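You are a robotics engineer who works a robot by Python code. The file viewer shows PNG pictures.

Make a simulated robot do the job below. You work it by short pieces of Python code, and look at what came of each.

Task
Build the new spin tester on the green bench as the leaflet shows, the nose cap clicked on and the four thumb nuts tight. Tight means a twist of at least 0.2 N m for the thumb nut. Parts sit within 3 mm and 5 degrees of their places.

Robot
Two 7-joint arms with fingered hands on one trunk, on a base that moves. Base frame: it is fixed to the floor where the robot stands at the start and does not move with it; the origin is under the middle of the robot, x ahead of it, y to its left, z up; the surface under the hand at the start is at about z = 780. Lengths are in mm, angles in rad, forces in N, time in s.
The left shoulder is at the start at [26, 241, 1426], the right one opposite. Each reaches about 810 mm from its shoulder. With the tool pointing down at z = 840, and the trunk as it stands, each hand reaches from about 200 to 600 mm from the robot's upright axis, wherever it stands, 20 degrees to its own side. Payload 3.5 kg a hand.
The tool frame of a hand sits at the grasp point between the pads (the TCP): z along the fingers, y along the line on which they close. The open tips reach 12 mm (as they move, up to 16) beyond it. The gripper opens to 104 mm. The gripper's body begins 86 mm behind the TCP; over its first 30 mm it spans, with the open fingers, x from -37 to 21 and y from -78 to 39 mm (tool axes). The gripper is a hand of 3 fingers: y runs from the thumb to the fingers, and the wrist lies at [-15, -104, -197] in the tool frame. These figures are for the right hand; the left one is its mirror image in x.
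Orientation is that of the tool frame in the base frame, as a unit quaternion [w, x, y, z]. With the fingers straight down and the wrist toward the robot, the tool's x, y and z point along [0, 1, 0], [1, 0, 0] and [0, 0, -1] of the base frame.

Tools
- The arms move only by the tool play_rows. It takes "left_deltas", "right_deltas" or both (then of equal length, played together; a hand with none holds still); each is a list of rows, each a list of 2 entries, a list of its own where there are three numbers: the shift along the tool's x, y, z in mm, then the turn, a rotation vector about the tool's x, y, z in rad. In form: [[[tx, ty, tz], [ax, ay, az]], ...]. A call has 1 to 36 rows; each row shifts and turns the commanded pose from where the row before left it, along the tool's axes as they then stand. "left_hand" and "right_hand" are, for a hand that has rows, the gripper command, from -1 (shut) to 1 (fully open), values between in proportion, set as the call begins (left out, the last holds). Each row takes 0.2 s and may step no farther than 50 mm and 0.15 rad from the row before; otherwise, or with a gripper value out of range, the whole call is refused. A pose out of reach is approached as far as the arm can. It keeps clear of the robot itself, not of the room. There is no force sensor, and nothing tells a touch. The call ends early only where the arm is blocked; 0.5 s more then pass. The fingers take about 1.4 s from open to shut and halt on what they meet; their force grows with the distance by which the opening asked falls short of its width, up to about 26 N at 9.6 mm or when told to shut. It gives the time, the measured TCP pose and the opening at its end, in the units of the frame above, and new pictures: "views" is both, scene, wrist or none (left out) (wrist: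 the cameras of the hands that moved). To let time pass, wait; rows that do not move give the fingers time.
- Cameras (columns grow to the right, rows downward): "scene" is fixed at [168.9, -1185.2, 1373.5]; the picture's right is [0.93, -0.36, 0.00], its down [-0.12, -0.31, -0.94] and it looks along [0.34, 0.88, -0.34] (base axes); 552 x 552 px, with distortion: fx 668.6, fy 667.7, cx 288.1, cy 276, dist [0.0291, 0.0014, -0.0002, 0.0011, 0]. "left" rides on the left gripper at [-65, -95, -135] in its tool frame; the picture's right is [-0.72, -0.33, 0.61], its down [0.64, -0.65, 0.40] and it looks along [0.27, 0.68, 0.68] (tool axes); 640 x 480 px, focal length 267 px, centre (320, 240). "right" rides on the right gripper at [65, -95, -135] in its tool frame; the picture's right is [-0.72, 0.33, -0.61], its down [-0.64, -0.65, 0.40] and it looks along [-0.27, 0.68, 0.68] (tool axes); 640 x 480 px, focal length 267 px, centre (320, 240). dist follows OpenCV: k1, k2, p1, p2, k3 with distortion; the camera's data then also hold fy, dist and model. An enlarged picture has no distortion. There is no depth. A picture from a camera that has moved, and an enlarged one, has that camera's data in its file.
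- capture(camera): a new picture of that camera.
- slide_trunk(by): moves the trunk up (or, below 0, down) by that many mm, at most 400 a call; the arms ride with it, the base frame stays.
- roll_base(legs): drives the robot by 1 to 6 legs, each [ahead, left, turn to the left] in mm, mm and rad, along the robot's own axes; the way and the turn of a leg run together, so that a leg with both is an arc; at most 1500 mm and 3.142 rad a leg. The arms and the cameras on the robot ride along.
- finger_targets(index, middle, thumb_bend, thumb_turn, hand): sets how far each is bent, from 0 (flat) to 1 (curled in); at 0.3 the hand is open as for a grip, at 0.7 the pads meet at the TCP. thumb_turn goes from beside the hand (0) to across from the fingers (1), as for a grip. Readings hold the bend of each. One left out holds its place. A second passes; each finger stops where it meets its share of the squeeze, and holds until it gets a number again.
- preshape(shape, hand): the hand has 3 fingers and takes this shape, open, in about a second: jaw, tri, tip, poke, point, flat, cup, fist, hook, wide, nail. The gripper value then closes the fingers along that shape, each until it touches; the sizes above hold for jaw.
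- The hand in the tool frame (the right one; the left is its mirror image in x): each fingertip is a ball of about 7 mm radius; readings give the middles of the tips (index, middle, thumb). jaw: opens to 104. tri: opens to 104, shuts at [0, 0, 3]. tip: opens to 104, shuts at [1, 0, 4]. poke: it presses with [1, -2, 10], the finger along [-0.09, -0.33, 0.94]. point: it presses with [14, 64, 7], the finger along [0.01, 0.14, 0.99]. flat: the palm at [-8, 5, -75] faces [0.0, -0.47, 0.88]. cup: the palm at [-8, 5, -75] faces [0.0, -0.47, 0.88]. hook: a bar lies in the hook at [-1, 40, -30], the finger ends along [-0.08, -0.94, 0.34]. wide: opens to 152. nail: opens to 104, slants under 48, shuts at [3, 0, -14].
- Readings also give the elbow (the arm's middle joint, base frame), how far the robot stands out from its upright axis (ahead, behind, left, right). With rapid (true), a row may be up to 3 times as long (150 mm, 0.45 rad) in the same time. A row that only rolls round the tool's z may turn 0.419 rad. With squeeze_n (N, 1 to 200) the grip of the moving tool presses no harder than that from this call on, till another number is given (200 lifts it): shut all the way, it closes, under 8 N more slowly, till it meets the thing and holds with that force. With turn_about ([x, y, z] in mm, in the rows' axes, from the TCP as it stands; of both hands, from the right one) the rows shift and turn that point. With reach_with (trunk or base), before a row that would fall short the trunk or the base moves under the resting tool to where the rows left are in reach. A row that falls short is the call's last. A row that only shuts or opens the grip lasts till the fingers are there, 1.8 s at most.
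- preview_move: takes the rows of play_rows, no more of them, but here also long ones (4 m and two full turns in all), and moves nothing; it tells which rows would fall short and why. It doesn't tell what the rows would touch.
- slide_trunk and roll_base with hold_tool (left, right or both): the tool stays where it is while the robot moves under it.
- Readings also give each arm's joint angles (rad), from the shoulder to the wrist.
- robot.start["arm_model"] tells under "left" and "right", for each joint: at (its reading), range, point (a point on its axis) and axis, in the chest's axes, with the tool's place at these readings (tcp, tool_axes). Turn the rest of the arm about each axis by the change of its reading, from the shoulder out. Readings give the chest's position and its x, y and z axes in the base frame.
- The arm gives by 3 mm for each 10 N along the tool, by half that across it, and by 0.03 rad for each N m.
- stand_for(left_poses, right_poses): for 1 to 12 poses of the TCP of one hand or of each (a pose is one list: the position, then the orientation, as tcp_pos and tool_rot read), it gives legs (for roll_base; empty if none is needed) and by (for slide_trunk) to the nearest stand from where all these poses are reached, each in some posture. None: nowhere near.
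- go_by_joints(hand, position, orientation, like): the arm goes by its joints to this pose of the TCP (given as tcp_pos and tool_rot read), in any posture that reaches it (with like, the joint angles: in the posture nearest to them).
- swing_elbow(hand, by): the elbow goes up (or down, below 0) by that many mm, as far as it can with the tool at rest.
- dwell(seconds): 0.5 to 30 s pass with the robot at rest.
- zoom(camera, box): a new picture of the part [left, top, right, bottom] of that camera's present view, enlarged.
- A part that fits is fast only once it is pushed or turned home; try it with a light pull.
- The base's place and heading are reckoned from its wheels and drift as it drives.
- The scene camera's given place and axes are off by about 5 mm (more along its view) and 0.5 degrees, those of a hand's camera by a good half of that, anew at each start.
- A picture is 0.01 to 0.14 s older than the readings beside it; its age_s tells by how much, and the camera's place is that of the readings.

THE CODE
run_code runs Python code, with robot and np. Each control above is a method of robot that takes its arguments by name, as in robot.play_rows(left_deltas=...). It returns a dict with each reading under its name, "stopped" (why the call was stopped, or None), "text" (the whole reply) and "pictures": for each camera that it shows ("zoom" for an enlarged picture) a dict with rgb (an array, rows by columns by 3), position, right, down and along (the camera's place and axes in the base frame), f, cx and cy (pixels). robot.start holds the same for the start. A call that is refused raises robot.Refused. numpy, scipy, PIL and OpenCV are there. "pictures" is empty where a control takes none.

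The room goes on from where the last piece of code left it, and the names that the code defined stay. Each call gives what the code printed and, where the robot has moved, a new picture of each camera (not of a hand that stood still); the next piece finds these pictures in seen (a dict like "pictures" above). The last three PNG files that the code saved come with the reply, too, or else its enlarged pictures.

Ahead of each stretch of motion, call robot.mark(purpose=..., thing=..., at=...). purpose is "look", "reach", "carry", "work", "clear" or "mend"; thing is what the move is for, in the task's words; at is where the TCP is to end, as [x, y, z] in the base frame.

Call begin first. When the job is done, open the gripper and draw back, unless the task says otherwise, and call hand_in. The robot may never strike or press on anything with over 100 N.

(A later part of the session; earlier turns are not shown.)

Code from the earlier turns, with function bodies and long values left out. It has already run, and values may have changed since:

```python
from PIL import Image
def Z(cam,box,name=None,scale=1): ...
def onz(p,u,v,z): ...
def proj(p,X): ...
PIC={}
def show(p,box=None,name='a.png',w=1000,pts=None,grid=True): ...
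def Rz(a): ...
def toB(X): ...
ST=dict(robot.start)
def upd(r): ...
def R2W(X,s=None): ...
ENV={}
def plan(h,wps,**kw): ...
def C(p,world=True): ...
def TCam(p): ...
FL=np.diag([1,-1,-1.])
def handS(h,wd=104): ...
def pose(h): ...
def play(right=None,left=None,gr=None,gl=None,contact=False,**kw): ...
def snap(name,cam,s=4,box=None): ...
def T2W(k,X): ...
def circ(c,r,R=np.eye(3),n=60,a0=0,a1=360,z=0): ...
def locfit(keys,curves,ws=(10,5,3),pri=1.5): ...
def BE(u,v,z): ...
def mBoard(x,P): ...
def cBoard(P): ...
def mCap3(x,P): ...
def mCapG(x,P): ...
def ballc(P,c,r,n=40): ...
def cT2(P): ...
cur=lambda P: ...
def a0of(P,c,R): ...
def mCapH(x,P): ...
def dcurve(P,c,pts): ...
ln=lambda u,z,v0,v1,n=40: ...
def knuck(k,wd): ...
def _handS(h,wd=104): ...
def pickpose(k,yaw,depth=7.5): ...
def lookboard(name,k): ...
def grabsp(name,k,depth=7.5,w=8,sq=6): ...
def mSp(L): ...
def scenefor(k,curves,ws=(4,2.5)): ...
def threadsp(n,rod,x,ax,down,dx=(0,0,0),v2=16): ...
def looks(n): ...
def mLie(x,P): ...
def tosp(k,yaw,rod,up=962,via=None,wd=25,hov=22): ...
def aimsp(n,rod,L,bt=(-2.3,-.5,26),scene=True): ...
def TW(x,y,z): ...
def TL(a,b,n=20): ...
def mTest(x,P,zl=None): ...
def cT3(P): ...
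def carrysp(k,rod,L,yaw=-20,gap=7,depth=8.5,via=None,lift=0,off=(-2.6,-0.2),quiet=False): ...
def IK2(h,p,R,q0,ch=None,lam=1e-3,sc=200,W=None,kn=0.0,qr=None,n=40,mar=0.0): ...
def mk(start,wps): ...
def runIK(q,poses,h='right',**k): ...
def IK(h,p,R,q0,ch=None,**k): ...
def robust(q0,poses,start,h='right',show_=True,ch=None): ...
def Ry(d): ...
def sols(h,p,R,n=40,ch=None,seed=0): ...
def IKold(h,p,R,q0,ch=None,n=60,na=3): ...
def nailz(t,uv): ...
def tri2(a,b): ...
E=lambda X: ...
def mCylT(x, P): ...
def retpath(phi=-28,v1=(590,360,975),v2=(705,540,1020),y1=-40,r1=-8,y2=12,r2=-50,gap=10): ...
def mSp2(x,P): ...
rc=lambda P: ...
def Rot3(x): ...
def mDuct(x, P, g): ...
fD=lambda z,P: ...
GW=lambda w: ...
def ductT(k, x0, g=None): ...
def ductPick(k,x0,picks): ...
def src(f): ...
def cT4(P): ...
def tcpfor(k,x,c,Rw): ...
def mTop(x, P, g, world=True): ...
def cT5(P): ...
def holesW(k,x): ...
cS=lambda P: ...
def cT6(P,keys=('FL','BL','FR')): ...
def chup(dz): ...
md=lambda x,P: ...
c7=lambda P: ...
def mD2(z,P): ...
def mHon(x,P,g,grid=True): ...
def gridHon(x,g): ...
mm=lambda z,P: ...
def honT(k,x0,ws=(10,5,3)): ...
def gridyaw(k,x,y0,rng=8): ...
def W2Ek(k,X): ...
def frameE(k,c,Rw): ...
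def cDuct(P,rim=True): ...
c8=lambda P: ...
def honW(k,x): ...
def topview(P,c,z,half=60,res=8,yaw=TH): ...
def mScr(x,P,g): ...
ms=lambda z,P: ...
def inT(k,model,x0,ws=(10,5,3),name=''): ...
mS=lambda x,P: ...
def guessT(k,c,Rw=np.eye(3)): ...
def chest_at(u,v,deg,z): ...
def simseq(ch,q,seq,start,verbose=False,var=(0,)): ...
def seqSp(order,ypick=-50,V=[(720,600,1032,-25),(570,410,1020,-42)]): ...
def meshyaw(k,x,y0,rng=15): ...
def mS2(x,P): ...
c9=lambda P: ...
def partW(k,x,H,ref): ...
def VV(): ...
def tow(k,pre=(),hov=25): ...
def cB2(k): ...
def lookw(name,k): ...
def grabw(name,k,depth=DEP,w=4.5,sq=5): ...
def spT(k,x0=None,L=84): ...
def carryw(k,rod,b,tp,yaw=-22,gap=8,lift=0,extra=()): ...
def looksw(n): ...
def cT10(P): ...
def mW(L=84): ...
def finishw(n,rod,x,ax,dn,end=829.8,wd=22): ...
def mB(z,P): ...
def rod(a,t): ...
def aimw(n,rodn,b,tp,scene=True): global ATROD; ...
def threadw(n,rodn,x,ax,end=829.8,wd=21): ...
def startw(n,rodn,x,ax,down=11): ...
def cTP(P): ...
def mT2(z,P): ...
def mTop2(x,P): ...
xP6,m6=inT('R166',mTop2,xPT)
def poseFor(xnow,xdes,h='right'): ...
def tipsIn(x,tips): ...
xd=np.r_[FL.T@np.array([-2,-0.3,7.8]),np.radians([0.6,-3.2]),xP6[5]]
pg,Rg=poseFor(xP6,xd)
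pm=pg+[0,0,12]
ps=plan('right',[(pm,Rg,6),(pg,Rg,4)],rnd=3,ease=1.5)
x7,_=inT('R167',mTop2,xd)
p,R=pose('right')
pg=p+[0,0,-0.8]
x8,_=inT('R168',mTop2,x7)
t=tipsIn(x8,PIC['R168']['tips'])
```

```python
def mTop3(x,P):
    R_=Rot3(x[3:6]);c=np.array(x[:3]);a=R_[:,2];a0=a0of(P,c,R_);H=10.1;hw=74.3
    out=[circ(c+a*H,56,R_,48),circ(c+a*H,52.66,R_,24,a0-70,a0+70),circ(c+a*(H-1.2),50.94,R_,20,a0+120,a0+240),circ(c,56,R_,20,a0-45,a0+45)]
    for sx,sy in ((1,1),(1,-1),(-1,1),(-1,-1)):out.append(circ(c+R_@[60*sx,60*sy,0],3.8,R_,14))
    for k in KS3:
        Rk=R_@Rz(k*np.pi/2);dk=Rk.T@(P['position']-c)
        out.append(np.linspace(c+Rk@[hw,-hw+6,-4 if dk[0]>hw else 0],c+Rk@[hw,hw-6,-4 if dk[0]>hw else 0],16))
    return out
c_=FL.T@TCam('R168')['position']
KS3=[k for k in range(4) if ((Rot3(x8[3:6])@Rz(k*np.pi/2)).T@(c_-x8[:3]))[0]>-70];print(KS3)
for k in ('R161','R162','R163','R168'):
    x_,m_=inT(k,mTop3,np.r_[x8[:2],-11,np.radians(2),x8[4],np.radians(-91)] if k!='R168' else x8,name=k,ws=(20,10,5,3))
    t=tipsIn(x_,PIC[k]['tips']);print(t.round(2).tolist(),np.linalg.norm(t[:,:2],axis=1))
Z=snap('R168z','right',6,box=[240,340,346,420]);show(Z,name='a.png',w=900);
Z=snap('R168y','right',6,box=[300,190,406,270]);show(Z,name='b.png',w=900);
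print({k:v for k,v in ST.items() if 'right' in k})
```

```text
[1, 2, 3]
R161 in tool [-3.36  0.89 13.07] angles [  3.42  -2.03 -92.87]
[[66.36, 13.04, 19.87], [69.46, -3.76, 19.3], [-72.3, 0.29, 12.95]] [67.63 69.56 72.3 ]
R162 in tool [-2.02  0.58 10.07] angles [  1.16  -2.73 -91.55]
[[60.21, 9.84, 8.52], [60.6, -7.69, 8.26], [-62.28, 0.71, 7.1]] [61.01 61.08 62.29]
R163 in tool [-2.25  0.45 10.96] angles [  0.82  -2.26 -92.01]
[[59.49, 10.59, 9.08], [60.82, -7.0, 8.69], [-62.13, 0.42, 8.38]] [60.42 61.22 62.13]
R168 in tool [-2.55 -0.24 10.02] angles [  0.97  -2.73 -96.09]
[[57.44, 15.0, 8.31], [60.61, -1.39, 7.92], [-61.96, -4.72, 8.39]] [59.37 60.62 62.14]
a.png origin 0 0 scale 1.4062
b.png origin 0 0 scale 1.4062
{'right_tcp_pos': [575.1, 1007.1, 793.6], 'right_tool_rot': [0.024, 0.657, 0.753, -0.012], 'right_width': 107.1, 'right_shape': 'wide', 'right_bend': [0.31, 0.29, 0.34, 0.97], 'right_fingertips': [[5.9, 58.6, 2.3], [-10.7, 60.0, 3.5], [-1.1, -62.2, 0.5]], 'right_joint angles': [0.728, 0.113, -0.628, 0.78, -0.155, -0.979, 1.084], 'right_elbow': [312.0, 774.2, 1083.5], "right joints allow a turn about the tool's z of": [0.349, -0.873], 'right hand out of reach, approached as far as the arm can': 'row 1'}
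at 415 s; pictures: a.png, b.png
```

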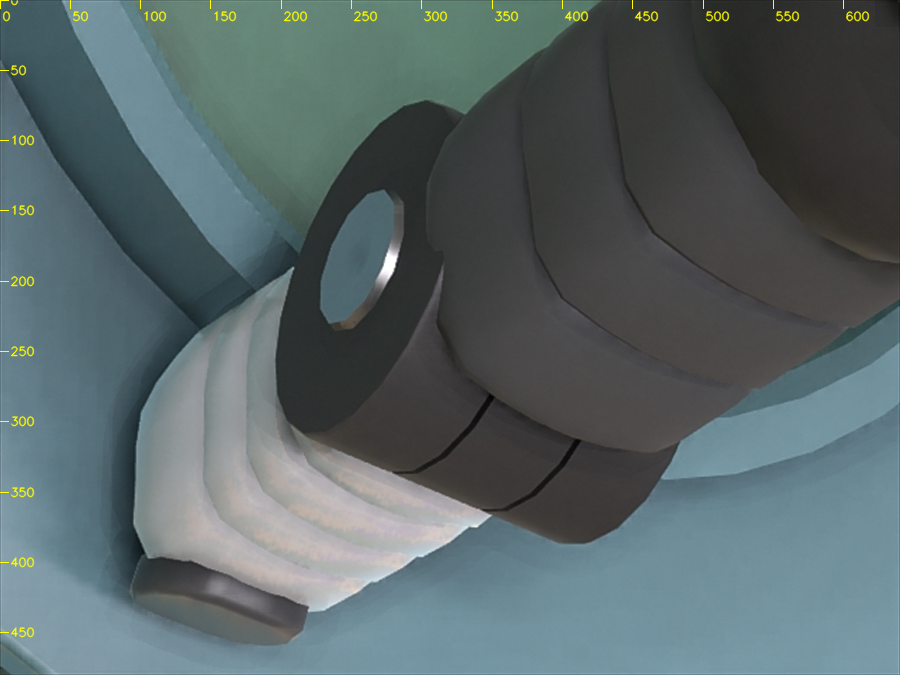

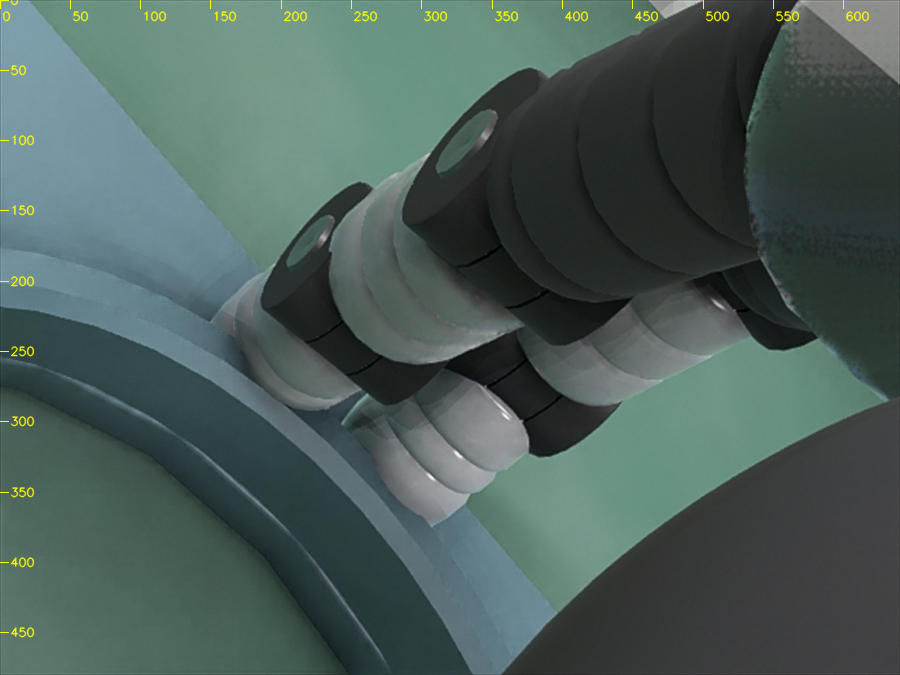

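```python
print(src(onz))
def onx(P,uv,xv):
    d=P['right']*(uv[0]-P['cx'])/P['f']+P['down']*(uv[1]-P['cy'])/P['f']+P['along'];t=(xv-P['position'][0])/d[0];return P['position']+t*d
T=TCam('R168z');s=1.4062
for nm,uv,xs in (('hub',(361/s,259/s),(6,8,10)),('nail',(215/s,595/s),(-2,-1,0)),('padtip',(140/s,500/s),(3,5))):
    print(nm,[onx(T,uv,x).round(1).tolist() for x in xs])
T2=TCam('R168y')
for nm,uv,xs in (('hubD',(309/s,240/s),(12,14,16)),('hubP',(467/s,142/s),(14,16,18))):
    print(nm,[onx(T2,uv,x).round(1).tolist() for x in xs])
tp=PIC['R168']['tips']
def ball(T,c,r=7.2):
    d=c-T['position'];d/=np.linalg.norm(d);a=np.cross(d,[0,0,1]);a/=np.linalg.norm(a);b=np.cross(d,a);an=np.linspace(0,2*np.pi,40);return proj(T,c+r*(np.outer(np.cos(an),a)+np.outer(np.sin(an),b)))
cv=[proj(T,c) for c in m_(x_,T)]
show(PIC['R168z'],name='a.png',w=900,pts=[ball(T,tp[2])]+cv);
show(PIC['R168y'],name='b.png',w=900,pts=[ball(T2,tp[0]),ball(T2,tp[1])]+[proj(T2,c) for c in m_(x_,T2)]);
```

```text
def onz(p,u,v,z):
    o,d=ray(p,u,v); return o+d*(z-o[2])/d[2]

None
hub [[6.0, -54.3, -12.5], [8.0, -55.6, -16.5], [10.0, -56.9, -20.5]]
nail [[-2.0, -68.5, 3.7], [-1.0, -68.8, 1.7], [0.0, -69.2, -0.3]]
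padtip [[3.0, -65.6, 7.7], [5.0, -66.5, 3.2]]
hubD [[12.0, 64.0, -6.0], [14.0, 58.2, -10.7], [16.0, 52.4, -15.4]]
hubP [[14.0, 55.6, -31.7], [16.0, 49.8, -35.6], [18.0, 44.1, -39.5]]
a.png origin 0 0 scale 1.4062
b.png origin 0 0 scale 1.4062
at 415 s; pictures: a.png, b.png
```

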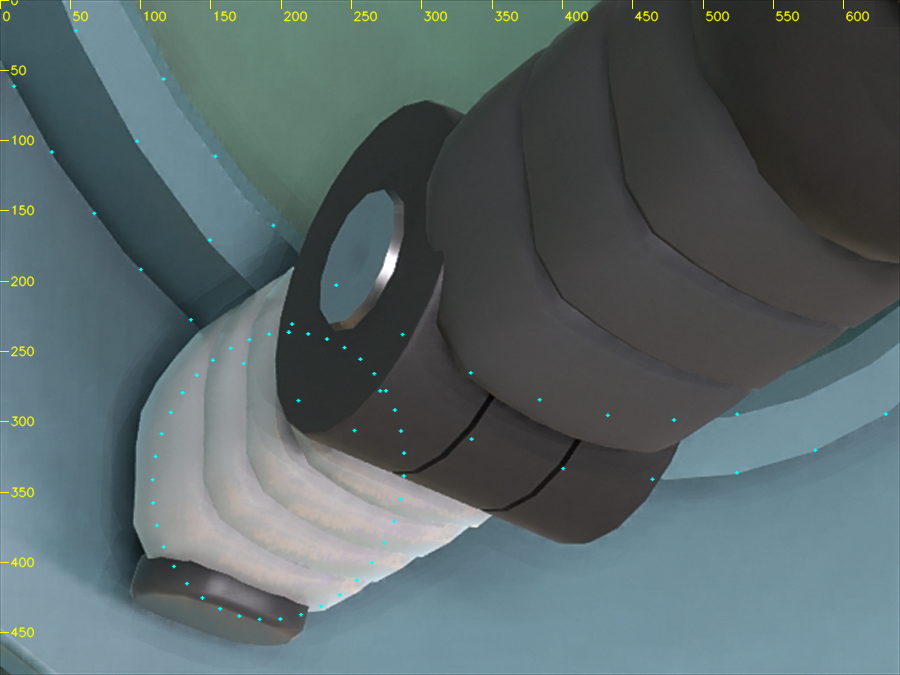

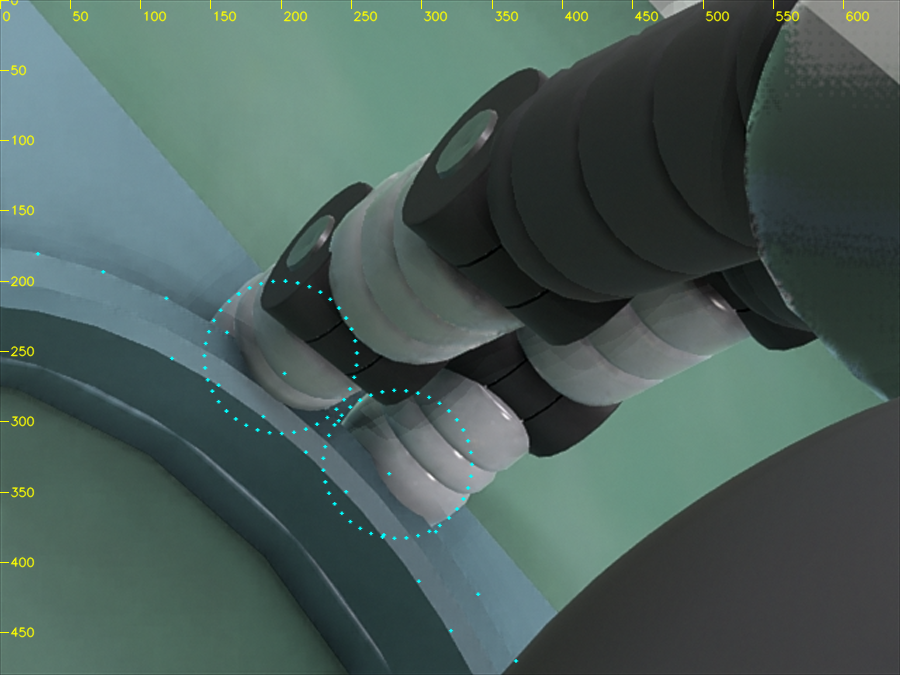

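```python
p,R=pose('right')
r=play(right=[(p,R)]*3,gr=GW(99),squeeze_n=6,contact=True)
def chk(k,x0):
    snap(k,'right');x,_=inT(k,mTop3,x0,name=k);t=tipsIn(x,PIC[k]['tips']);print('  t',ST['clock'],'h',t[:,2].round(2),'r',np.linalg.norm(t[:,:2],axis=1).round(2),'w',ST['right_width']);return x
x9=chk('R169',x8)
pg=p+[0,0,8]
robot.mark(purpose='mend',thing='top plate',at=[float(v) for v in pg])
r=play(right=plan('right',[(pg,R,3)],ease=1.5))
x10=chk('R170',x9)
upd(robot.dwell(seconds=2))
x11=chk('R171',x10)
show(PIC['R171'],box=[400,600,1800,1920],name='a.png',w=1100);
```

```text
right meas-cmd [1.3 1.1 3.6] [ 0.08 -0.67  0.26]
right t 416.1 tcp [ 574.94 1005.83  791.7 ] benchW [771.  878.6 791.7] yaw/tilt [-4.89 -0.54 -3.04] w 105.0 q [0.726, 0.115, -0.632, 0.785, -0.162, -0.979, 1.087] elbowB [ 470.  699. 1084.] tips [[6.1, 59.6, 2.4], [-10.7, 60.0, 3.5], [-0.3, -63.1, -0.3]]
R169 in tool [-2.3  -1.46 10.64] angles [  1.45  -3.01 -96.21]
  t 416.1 h [9.33 9.12 9.26] r [61.48 61.77 61.95] w 105.0
right meas-cmd [ 0.4 -1.1 -0.1] [-0.19 -0.24  0.08]
right t 417.5 tcp [ 575.07 1005.46  799.67] benchW [771.1 878.2 799.7] yaw/tilt [-4.86 -0.61 -3.12] w 104.6 q [0.719, 0.124, -0.627, 0.819, -0.152, -1.009, 1.073] elbowB [ 471.  698. 1080.] tips [[5.5, 58.1, 2.6], [-10.7, 60.0, 3.5], [-1.3, -62.7, 0.5]]
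R170 in tool [-2.2  -1.25 12.72] angles [  2.19  -3.27 -96.08]
  t 417.5 h [11.93 12.03  9.79] r [59.52 61.36 61.89] w 104.6
R171 in tool [-2.15 -1.26 12.95] angles [  2.44  -3.45 -96.11]
  t 419.5 h [12.4  12.55 10.03] r [59.46 61.3  61.66] w 104.7
a.png origin 400 600 scale 0.7857
at 420 s; pictures: scene, right, a.png
```

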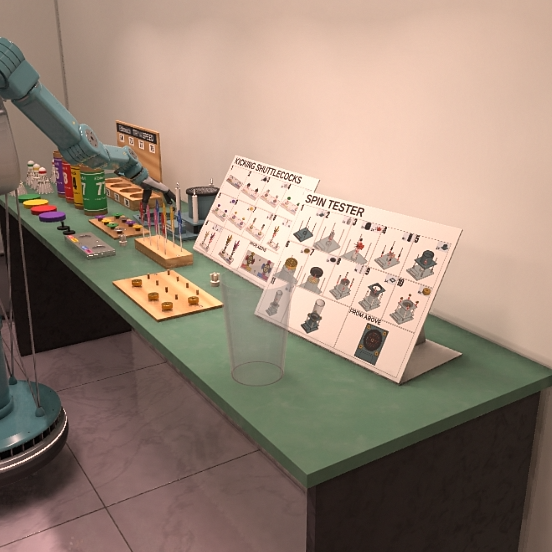

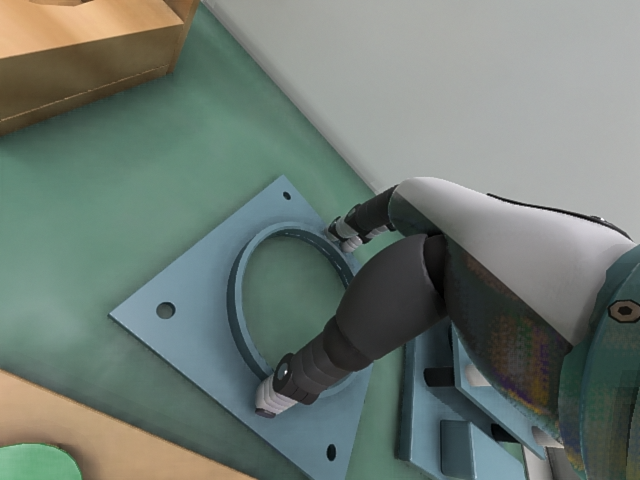

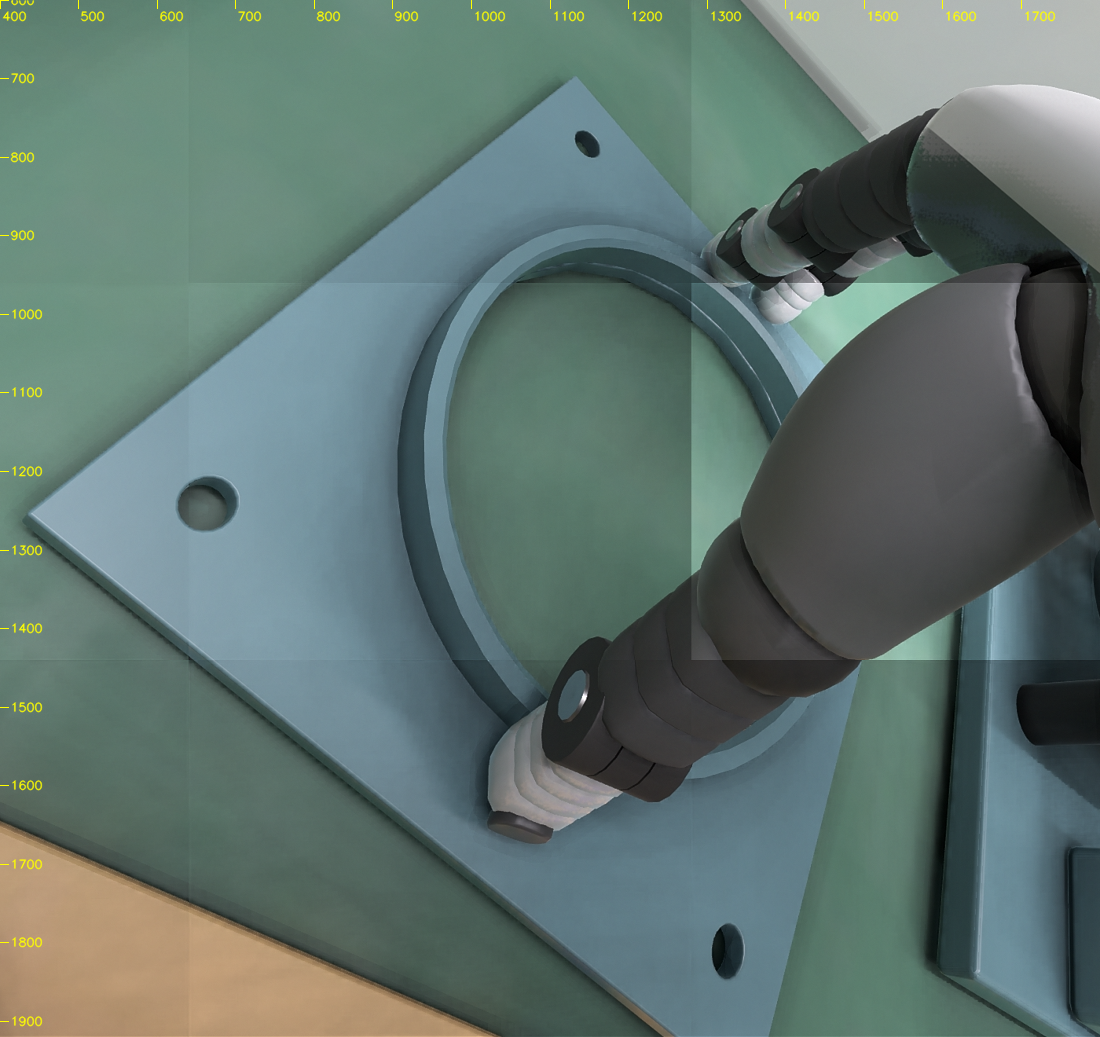

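```python
p,R=pose('right')
pd=p+[0,0,-3.8]
robot.mark(purpose='mend',thing='top plate',at=[float(v) for v in pd])
r=play(right=[((p+pd)/2,R),(pd,R),(pd,R)],contact=True)
r=play(right=[(pd,R)]*2,gr=GW(120),contact=True)
pu=pd+[0,0,20]
r=play(right=plan('right',[(pu,R,10)],ease=1))
r=play(right=[(pu,R)]*2,gr=GW(60),squeeze_n=20)
x12=chk('R172',np.r_[x9[:2],-31,x9[3:]])
show(PIC['R172'],box=[400,600,1800,1920],name='a.png',w=1100);
```

```text
right meas-cmd [0.7 1.4 1.1] [ 0.08 -0.41  0.09]
right t 420.2 tcp [ 575.07 1005.46  795.87] benchW [771.1 878.2 795.9] yaw/tilt [-4.86 -0.61 -3.12] w 104.7 q [0.724, 0.117, -0.628, 0.799, -0.157, -0.995, 1.08] elbowB [ 469.  700. 1081.] tips [[5.5, 58.1, 2.6], [-10.7, 60.0, 3.5], [-0.8, -62.4, 0.2]]
right meas-cmd [-0.  -0.4 -0.6] [-0.1  -0.15  0.1 ]
right t 421.8 tcp [ 575.07 1005.46  795.87] benchW [771.1 878.2 795.9] yaw/tilt [-4.86 -0.61 -3.12] w 116.1 q [0.724, 0.117, -0.628, 0.792, -0.155, -0.991, 1.079] elbowB [ 466.  699. 1082.] tips [[6.2, 64.2, 0.8], [-11.2, 67.0, -1.2], [1.3, -68.6, -2.9]]
right meas-cmd [-0.1  0.3 -0.4] [-0.12 -0.16  0.12]
right t 422.8 tcp [ 575.03 1005.56  815.73] benchW [771.1 878.3 815.7] yaw/tilt [-4.82 -0.66 -3.17] w 116.1 q [0.716, 0.159, -0.653, 0.915, -0.11, -1.08, 1.066] elbowB [ 474.  685. 1081.] tips [[6.2, 64.2, 0.8], [-11.2, 67.0, -1.2], [1.3, -68.6, -2.9]]
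right meas-cmd [-0.1  0.4 -0.4] [-0.12 -0.16  0.12]
right t 423.6 tcp [ 575.03 1005.57  815.78] benchW [771.1 878.3 815.8] yaw/tilt [-4.82 -0.65 -3.16] w 77.5 q [0.716, 0.159, -0.653, 0.913, -0.11, -1.08, 1.065] elbowB [ 474.  685. 1081.] tips [[6.2, 40.9, 4.7], [-11.1, 44.3, 4.1], [0.2, -50.2, 3.0]]
R172 in tool [-1.2  -1.02 31.49] angles [  0.8   -3.09 -96.2 ]
  t 423.6 h [26.93 28.51 27.68] r [42.48 45.71 49.66] w 77.5
a.png origin 400 600 scale 0.7857
at 424 s; pictures: scene, right, a.png
```

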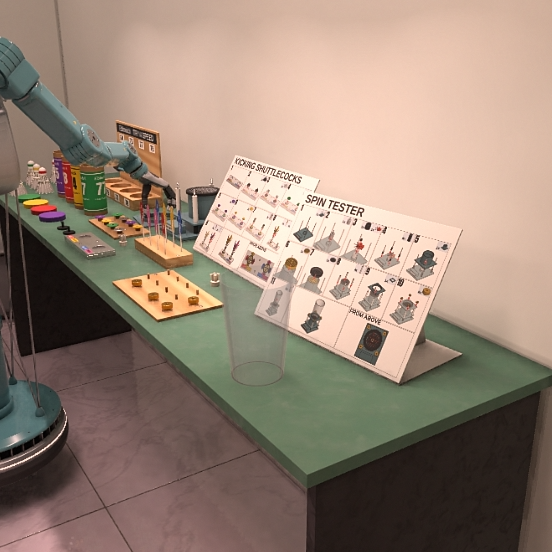

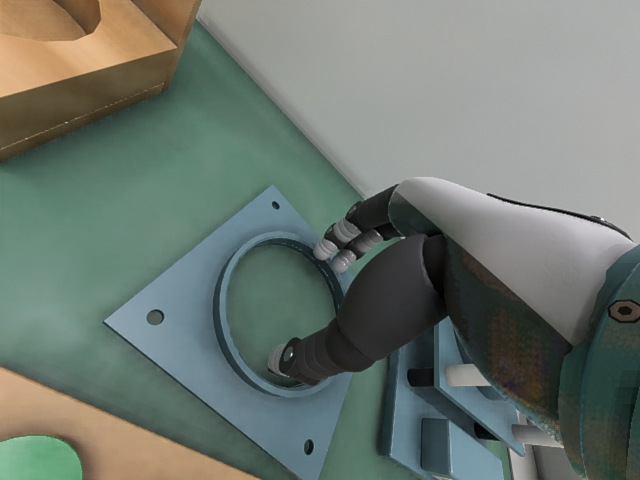

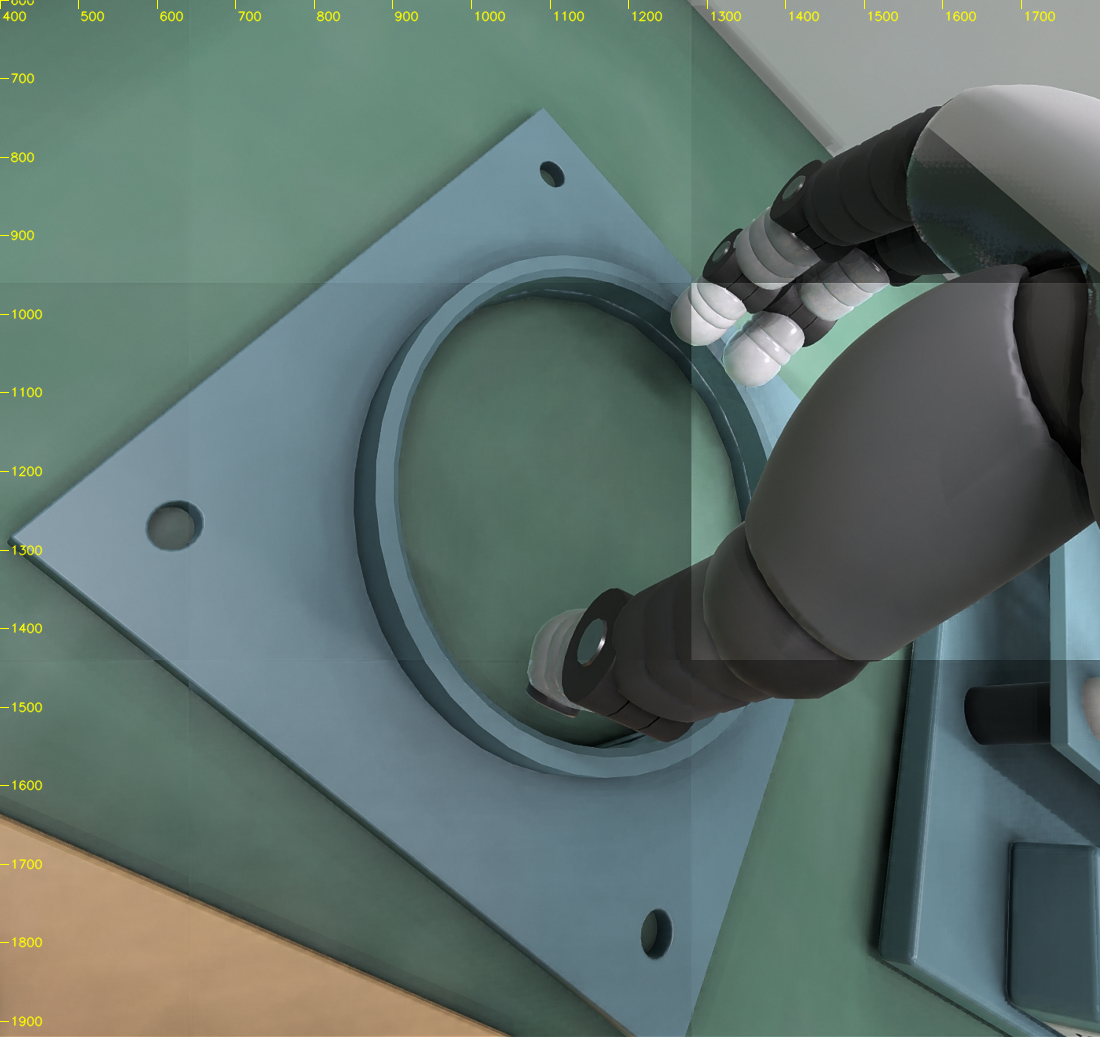

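```python
r=robot.capture(camera='right');print(r['text'][:600]);
try: upd(r)
except Exception as e: print(e)
print(ST['right_fingertips'],ST['right_width'])
Z=snap('R173z','right',6,box=[240,310,346,390]);
Z=snap('R173y','right',6,box=[300,200,406,280]);
T=TCam('R173z');T2=TCam('R173y');tp=np.array(ST['right_fingertips'])
show(PIC['R173z'],name='a.png',w=900,pts=[ball(T,tp[2])]);
show(PIC['R173y'],name='b.png',w=900,pts=[ball(T2,tp[0]),ball(T2,tp[1])]);
```

```text
taken
[[6.2, 40.9, 4.7], [-11.1, 44.3, 4.1], [0.2, -50.2, 3.0]] 77.5
a.png origin 0 0 scale 1.4062
b.png origin 0 0 scale 1.4062
at 424 s; pictures: a.png, b.png
```

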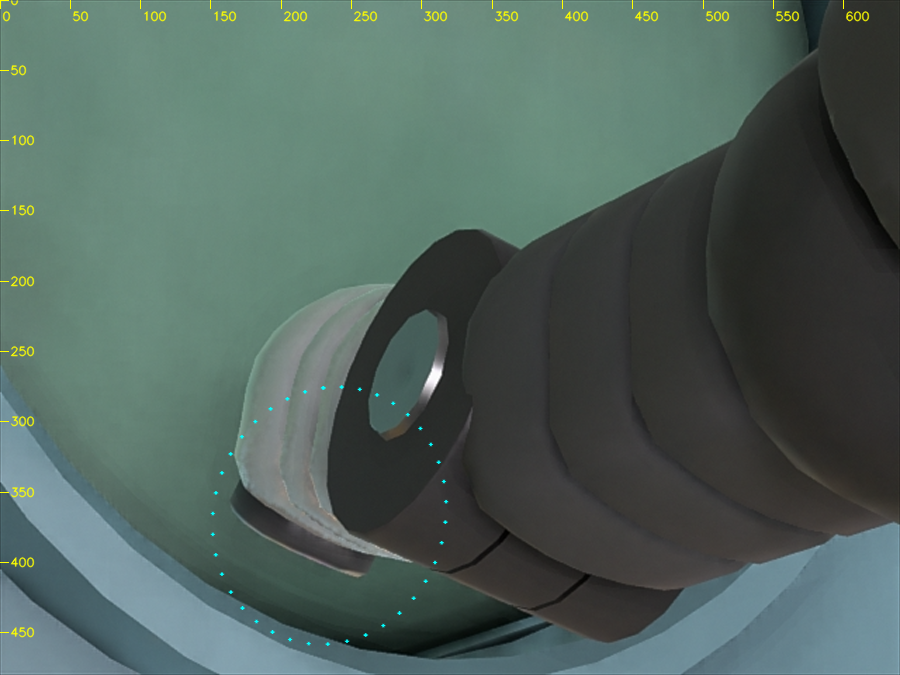

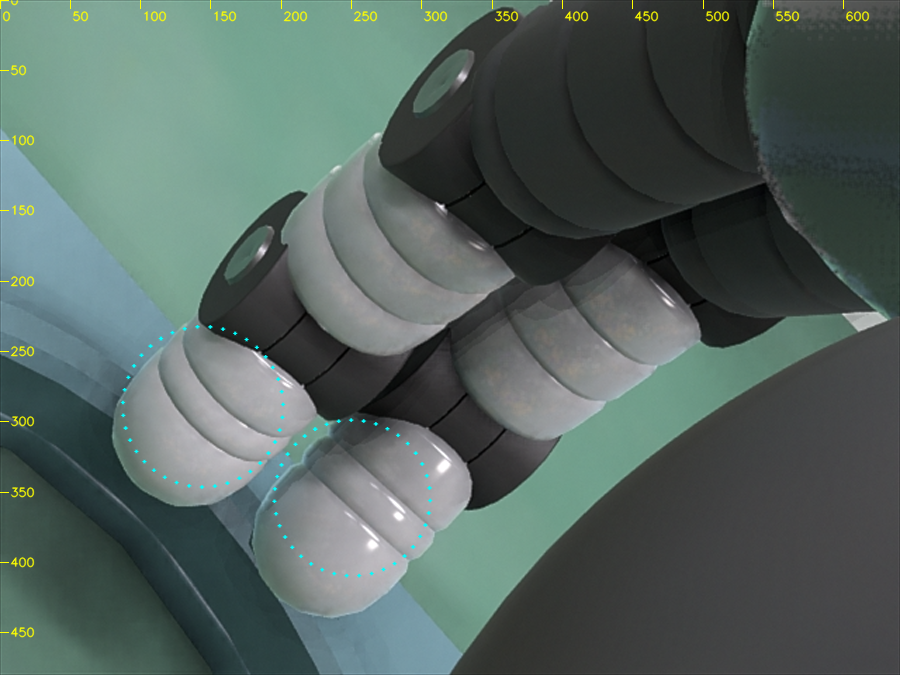

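```python
s=1.4062
for nm,uv,xs in (('idxball',(197/s,424/s),(5.5,6,6.5)),('midball',(338/s,533/s),(-11.5,-11)),('hubD',(250/s,254/s),(13,13.5,14)),('hubP',(443/s,81/s),(14,14.5,15))):
    print(nm,[onx(T2,uv,x).round(1).tolist() for x in xs])
for nm,uv,xs in (('hub',(408/s,374/s),(7,7.5,8)),('nail',(295/s,535/s),(-1,0,1)),('ball',(345/s,430/s),(0,))):
    print(nm,[onx(T,uv,x).round(1).tolist() for x in xs])
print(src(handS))
```

```text
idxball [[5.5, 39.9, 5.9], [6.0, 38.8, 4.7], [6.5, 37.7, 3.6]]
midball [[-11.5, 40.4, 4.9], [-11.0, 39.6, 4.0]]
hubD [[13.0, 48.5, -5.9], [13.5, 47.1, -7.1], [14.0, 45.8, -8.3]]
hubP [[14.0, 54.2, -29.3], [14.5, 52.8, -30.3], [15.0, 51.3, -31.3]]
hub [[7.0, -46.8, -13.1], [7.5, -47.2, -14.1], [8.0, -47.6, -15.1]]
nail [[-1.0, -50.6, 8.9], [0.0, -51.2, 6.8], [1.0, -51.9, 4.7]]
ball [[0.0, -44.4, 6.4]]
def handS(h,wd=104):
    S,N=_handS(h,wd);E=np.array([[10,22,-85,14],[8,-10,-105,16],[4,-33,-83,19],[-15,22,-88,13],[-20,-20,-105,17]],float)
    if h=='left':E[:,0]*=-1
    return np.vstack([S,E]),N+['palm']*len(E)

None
at 424 s; pictures: none, as the robot has not moved
```

```python
import linecache
ks=sorted([k for k in linecache.cache if k.startswith('code')],key=lambda k:int(k[4:]))
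print(len(ks),ks[-5:])
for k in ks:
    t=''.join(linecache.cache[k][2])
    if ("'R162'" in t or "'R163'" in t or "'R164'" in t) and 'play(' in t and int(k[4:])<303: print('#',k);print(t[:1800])
show(PIC['R156'],box=[900,900,1600,1600],name='a.png',w=1000);
```

```text
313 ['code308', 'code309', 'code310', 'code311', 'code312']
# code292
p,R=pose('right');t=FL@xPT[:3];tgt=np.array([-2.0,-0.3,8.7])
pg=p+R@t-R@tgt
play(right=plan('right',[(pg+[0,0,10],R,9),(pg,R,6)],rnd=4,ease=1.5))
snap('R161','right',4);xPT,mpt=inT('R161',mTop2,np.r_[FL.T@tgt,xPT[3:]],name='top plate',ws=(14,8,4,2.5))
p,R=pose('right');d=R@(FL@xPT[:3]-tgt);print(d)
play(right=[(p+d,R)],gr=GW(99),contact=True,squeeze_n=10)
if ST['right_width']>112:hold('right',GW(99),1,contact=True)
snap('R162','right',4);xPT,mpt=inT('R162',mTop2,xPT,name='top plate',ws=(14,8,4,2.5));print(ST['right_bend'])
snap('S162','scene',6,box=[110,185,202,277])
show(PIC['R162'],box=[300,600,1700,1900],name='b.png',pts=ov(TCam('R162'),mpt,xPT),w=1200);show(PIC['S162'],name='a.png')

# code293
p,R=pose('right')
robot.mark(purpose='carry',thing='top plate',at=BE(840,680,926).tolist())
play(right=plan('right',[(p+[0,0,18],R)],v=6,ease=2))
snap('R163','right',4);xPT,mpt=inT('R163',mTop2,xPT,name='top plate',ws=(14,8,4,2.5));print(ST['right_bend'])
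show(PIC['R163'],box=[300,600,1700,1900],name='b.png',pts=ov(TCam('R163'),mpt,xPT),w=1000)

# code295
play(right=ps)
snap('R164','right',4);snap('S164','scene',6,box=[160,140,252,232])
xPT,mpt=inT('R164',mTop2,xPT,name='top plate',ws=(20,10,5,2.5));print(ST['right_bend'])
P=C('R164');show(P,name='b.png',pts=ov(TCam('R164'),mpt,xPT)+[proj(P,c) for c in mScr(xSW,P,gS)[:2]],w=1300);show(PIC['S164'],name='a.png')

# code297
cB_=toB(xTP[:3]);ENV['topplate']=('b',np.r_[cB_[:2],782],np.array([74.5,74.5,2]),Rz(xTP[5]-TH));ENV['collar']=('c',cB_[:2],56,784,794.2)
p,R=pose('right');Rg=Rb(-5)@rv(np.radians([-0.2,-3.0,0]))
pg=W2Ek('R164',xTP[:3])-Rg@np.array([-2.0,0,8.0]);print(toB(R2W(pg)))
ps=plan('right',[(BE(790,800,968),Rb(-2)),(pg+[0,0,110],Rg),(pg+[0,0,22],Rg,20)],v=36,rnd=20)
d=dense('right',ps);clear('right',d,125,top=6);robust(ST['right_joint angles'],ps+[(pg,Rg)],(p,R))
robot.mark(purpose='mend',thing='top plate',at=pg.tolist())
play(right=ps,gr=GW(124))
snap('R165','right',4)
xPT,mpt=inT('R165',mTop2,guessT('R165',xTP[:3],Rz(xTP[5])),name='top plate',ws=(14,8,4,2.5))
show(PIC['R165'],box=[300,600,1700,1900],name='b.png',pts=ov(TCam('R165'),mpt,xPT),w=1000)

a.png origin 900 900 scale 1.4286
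at 424 s; pictures: a.png
```

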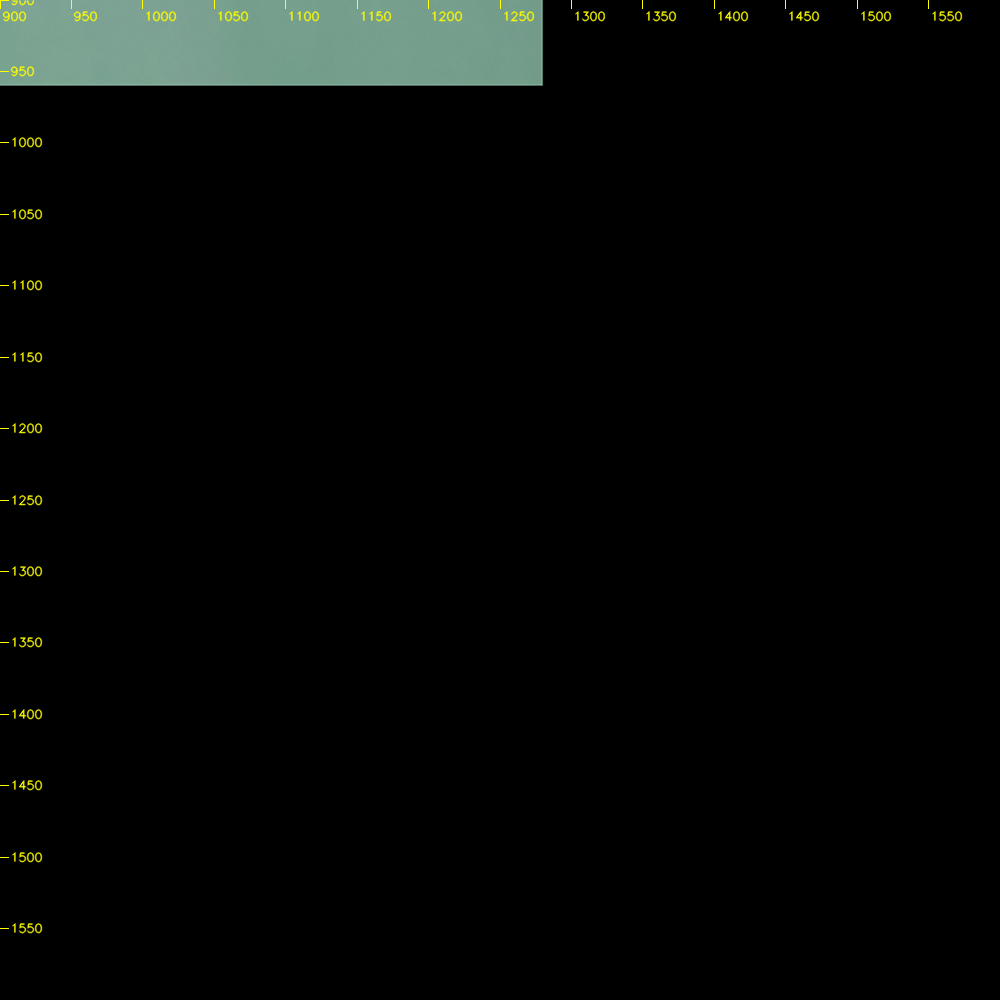

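```python
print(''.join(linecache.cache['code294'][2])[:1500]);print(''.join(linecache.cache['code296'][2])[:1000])
show(PIC['R159'],name='a.png',w=1100);show(PIC['R157'],name='b.png',w=1100);
print([(k,PIC[k]['rgb'].shape[:2]) for k in ('R150','R151','R154','R155','R157','R159')])
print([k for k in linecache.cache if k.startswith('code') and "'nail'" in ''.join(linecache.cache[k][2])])
```

```text
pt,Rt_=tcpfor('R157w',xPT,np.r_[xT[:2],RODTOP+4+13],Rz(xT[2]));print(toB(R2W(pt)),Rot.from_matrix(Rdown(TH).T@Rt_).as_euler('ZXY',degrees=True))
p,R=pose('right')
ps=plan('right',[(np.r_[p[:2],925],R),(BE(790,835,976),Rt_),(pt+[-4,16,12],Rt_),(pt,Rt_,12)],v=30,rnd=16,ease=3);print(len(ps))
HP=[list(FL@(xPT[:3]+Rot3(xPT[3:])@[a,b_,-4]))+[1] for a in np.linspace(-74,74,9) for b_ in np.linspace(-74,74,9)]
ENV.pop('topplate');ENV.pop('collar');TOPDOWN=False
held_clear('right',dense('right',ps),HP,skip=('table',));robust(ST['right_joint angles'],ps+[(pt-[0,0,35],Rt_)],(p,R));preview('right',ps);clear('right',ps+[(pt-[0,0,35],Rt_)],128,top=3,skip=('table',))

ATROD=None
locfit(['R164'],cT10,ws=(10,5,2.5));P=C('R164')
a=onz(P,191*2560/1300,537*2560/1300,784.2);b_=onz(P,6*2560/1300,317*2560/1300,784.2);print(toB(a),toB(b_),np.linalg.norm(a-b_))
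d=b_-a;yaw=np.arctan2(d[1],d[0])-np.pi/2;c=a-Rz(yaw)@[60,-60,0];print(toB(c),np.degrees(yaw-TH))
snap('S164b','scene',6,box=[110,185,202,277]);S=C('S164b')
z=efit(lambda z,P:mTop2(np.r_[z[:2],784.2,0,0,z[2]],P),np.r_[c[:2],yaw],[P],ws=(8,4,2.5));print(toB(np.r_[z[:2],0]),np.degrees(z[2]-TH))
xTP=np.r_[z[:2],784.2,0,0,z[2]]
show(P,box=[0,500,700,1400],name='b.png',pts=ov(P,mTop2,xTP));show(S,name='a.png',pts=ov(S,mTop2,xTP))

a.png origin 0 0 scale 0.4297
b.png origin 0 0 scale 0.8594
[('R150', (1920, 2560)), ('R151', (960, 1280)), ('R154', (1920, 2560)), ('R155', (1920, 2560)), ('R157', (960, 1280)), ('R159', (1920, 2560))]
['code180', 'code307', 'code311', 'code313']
at 424 s; pictures: a.png, b.png
```

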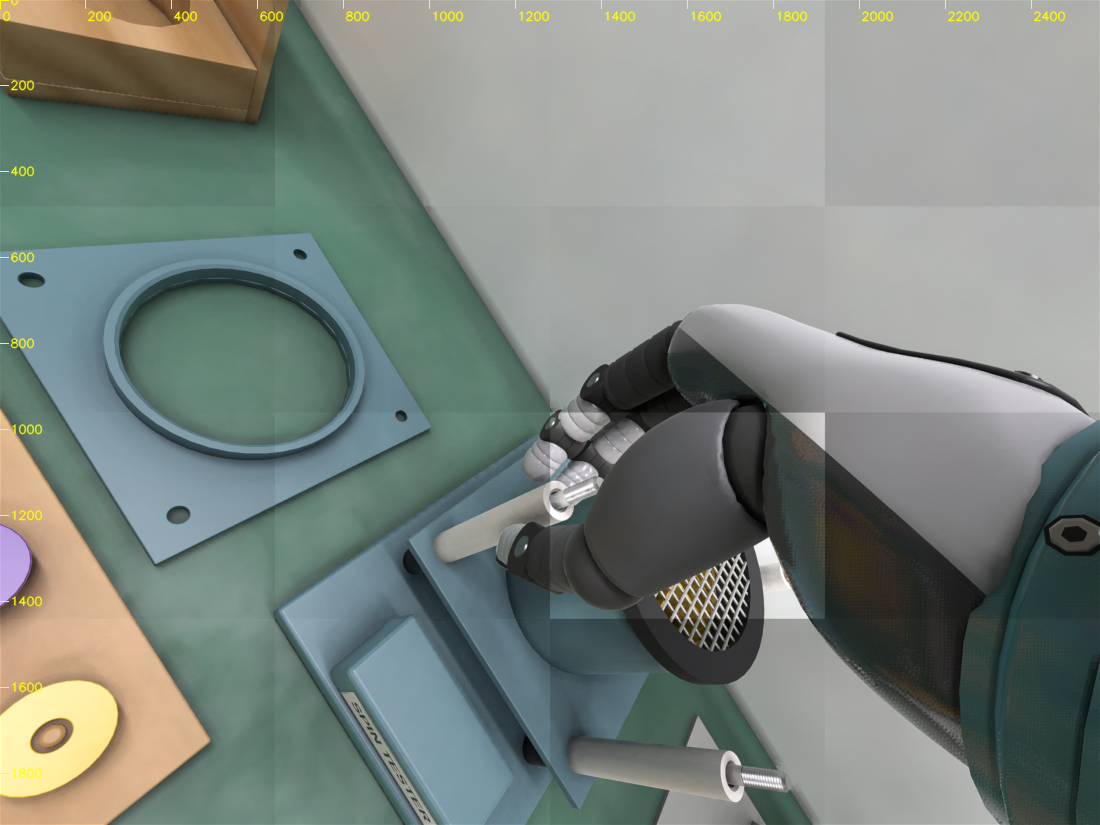

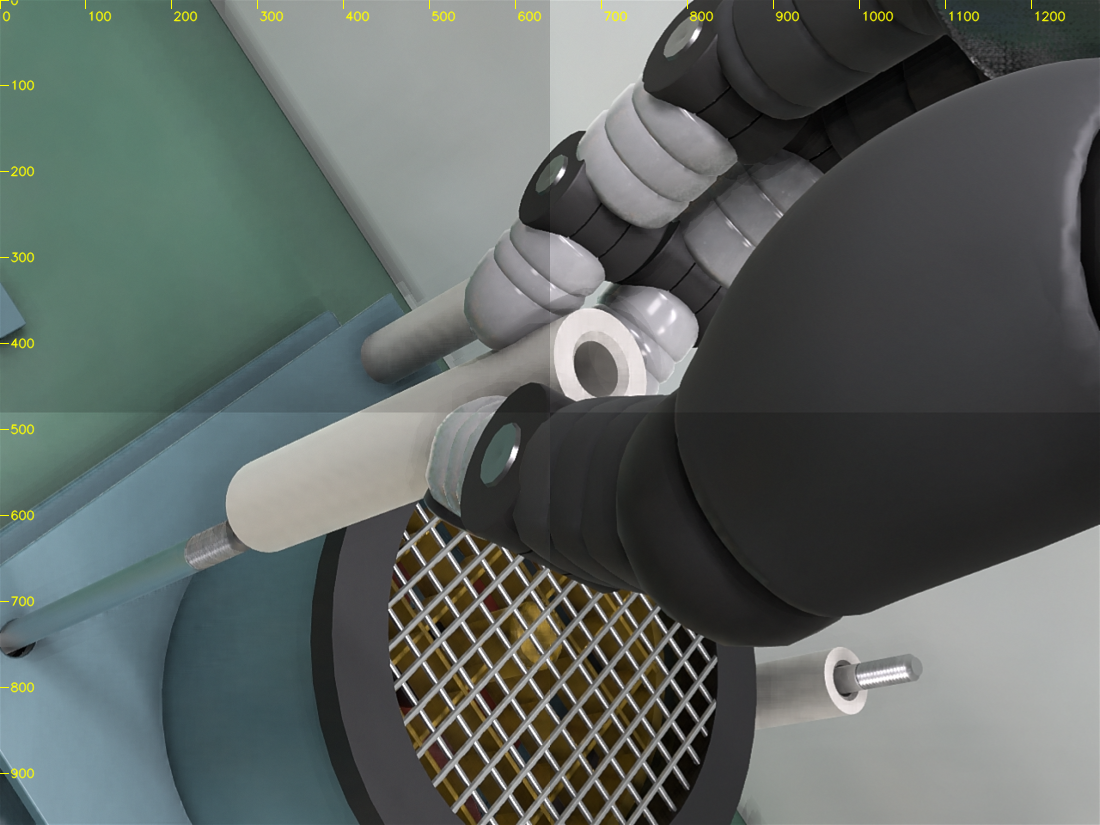

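```python
x12=chk('R174',x12)
ATROD=None
try:
    locfit(['R174'],cT10,ws=(10,5,2.5))
except Exception as e: print('locfit',e)
c,Rw=partW('R174',x12) if False else (T2W('R174',FL@x12[:3]),None)
H=holesW('R174',x12)
print(toB(c).round(1),{k:toB(v).round(1).tolist() for k,v in H.items()})
print({k:v for k,v in ENV.items() if 'disc' in k or 'board' in k or 'can' in k or 'speed' in k or 'stand' in k})
print(list(ENV))
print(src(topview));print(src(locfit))
```

```text
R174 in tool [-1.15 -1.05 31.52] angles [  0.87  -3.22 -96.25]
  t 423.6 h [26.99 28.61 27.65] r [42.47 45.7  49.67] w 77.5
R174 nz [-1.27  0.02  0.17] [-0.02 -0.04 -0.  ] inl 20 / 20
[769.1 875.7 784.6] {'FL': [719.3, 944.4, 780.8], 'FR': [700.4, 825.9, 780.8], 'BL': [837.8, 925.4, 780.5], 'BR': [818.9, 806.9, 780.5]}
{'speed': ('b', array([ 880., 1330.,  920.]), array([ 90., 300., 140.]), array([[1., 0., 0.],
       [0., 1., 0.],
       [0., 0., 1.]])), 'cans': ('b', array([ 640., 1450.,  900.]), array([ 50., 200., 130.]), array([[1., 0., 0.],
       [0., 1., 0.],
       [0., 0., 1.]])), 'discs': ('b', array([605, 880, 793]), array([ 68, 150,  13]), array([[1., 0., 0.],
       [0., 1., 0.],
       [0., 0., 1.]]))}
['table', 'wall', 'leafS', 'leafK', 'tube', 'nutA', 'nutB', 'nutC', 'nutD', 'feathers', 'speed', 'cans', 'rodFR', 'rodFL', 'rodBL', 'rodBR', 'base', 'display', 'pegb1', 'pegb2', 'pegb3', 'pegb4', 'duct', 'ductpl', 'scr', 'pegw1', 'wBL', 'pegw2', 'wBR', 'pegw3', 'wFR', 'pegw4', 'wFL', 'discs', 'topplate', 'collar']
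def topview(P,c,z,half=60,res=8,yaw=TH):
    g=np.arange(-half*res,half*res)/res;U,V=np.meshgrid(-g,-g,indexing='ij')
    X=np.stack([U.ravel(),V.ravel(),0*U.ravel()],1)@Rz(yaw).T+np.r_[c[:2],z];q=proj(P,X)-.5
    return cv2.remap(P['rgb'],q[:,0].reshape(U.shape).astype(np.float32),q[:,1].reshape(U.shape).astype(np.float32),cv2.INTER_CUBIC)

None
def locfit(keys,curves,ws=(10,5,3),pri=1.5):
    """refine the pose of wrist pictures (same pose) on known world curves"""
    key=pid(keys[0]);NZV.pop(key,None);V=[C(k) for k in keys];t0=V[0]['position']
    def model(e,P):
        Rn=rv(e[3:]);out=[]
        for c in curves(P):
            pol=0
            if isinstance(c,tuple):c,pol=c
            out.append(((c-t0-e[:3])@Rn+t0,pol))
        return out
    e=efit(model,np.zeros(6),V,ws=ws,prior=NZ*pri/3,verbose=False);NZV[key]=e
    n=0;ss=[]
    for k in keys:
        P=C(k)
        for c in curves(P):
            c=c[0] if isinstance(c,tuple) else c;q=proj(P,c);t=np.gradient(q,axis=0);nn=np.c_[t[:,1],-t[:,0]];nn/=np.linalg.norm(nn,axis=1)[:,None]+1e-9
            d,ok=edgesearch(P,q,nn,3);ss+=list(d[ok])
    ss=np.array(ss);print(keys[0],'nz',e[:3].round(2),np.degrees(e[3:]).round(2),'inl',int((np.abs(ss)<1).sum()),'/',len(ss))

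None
at 424 s; pictures: 2564_zoom.png, 2565_zoom.png, 2566_zoom.png
```

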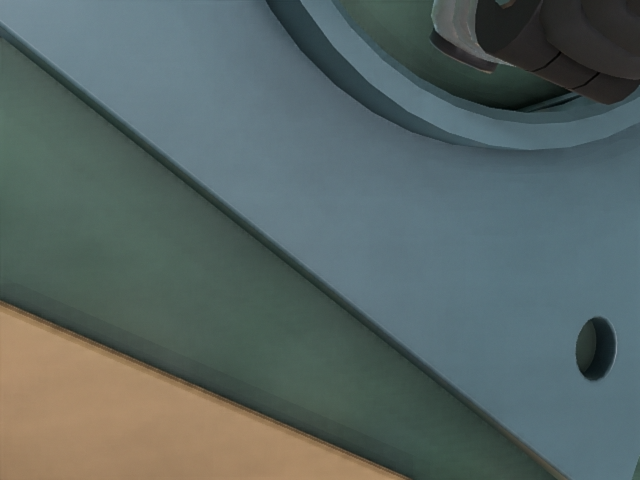

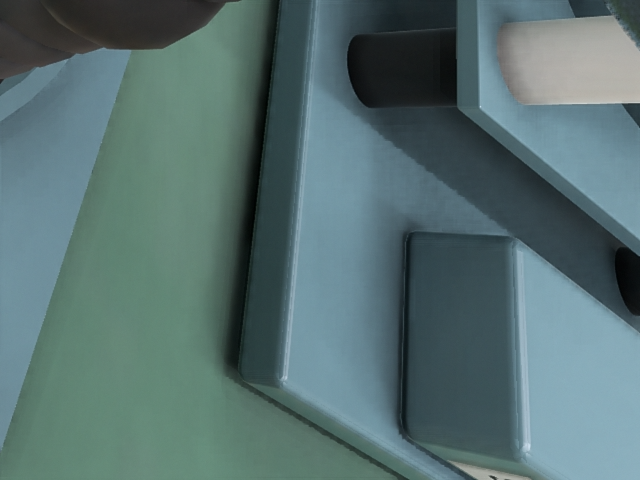

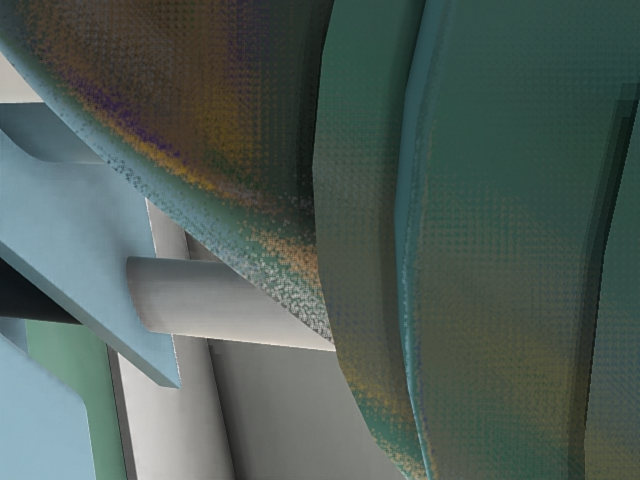

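```python
P=C('R174')
cc=BE(720,880,0)
im=topview(P,cc,787.85,half=140,res=4);Image.fromarray(im).save('a.png')
P2=C('R164');im=topview(P2,cc,787.85,half=140,res=4);Image.fromarray(im).save('b.png')
print('row -> u = 860-row/4, col -> v = 1020-col/4')
```

```text
row -> u = 860-row/4, col -> v = 1020-col/4
at 424 s; pictures: a.png, b.png
```

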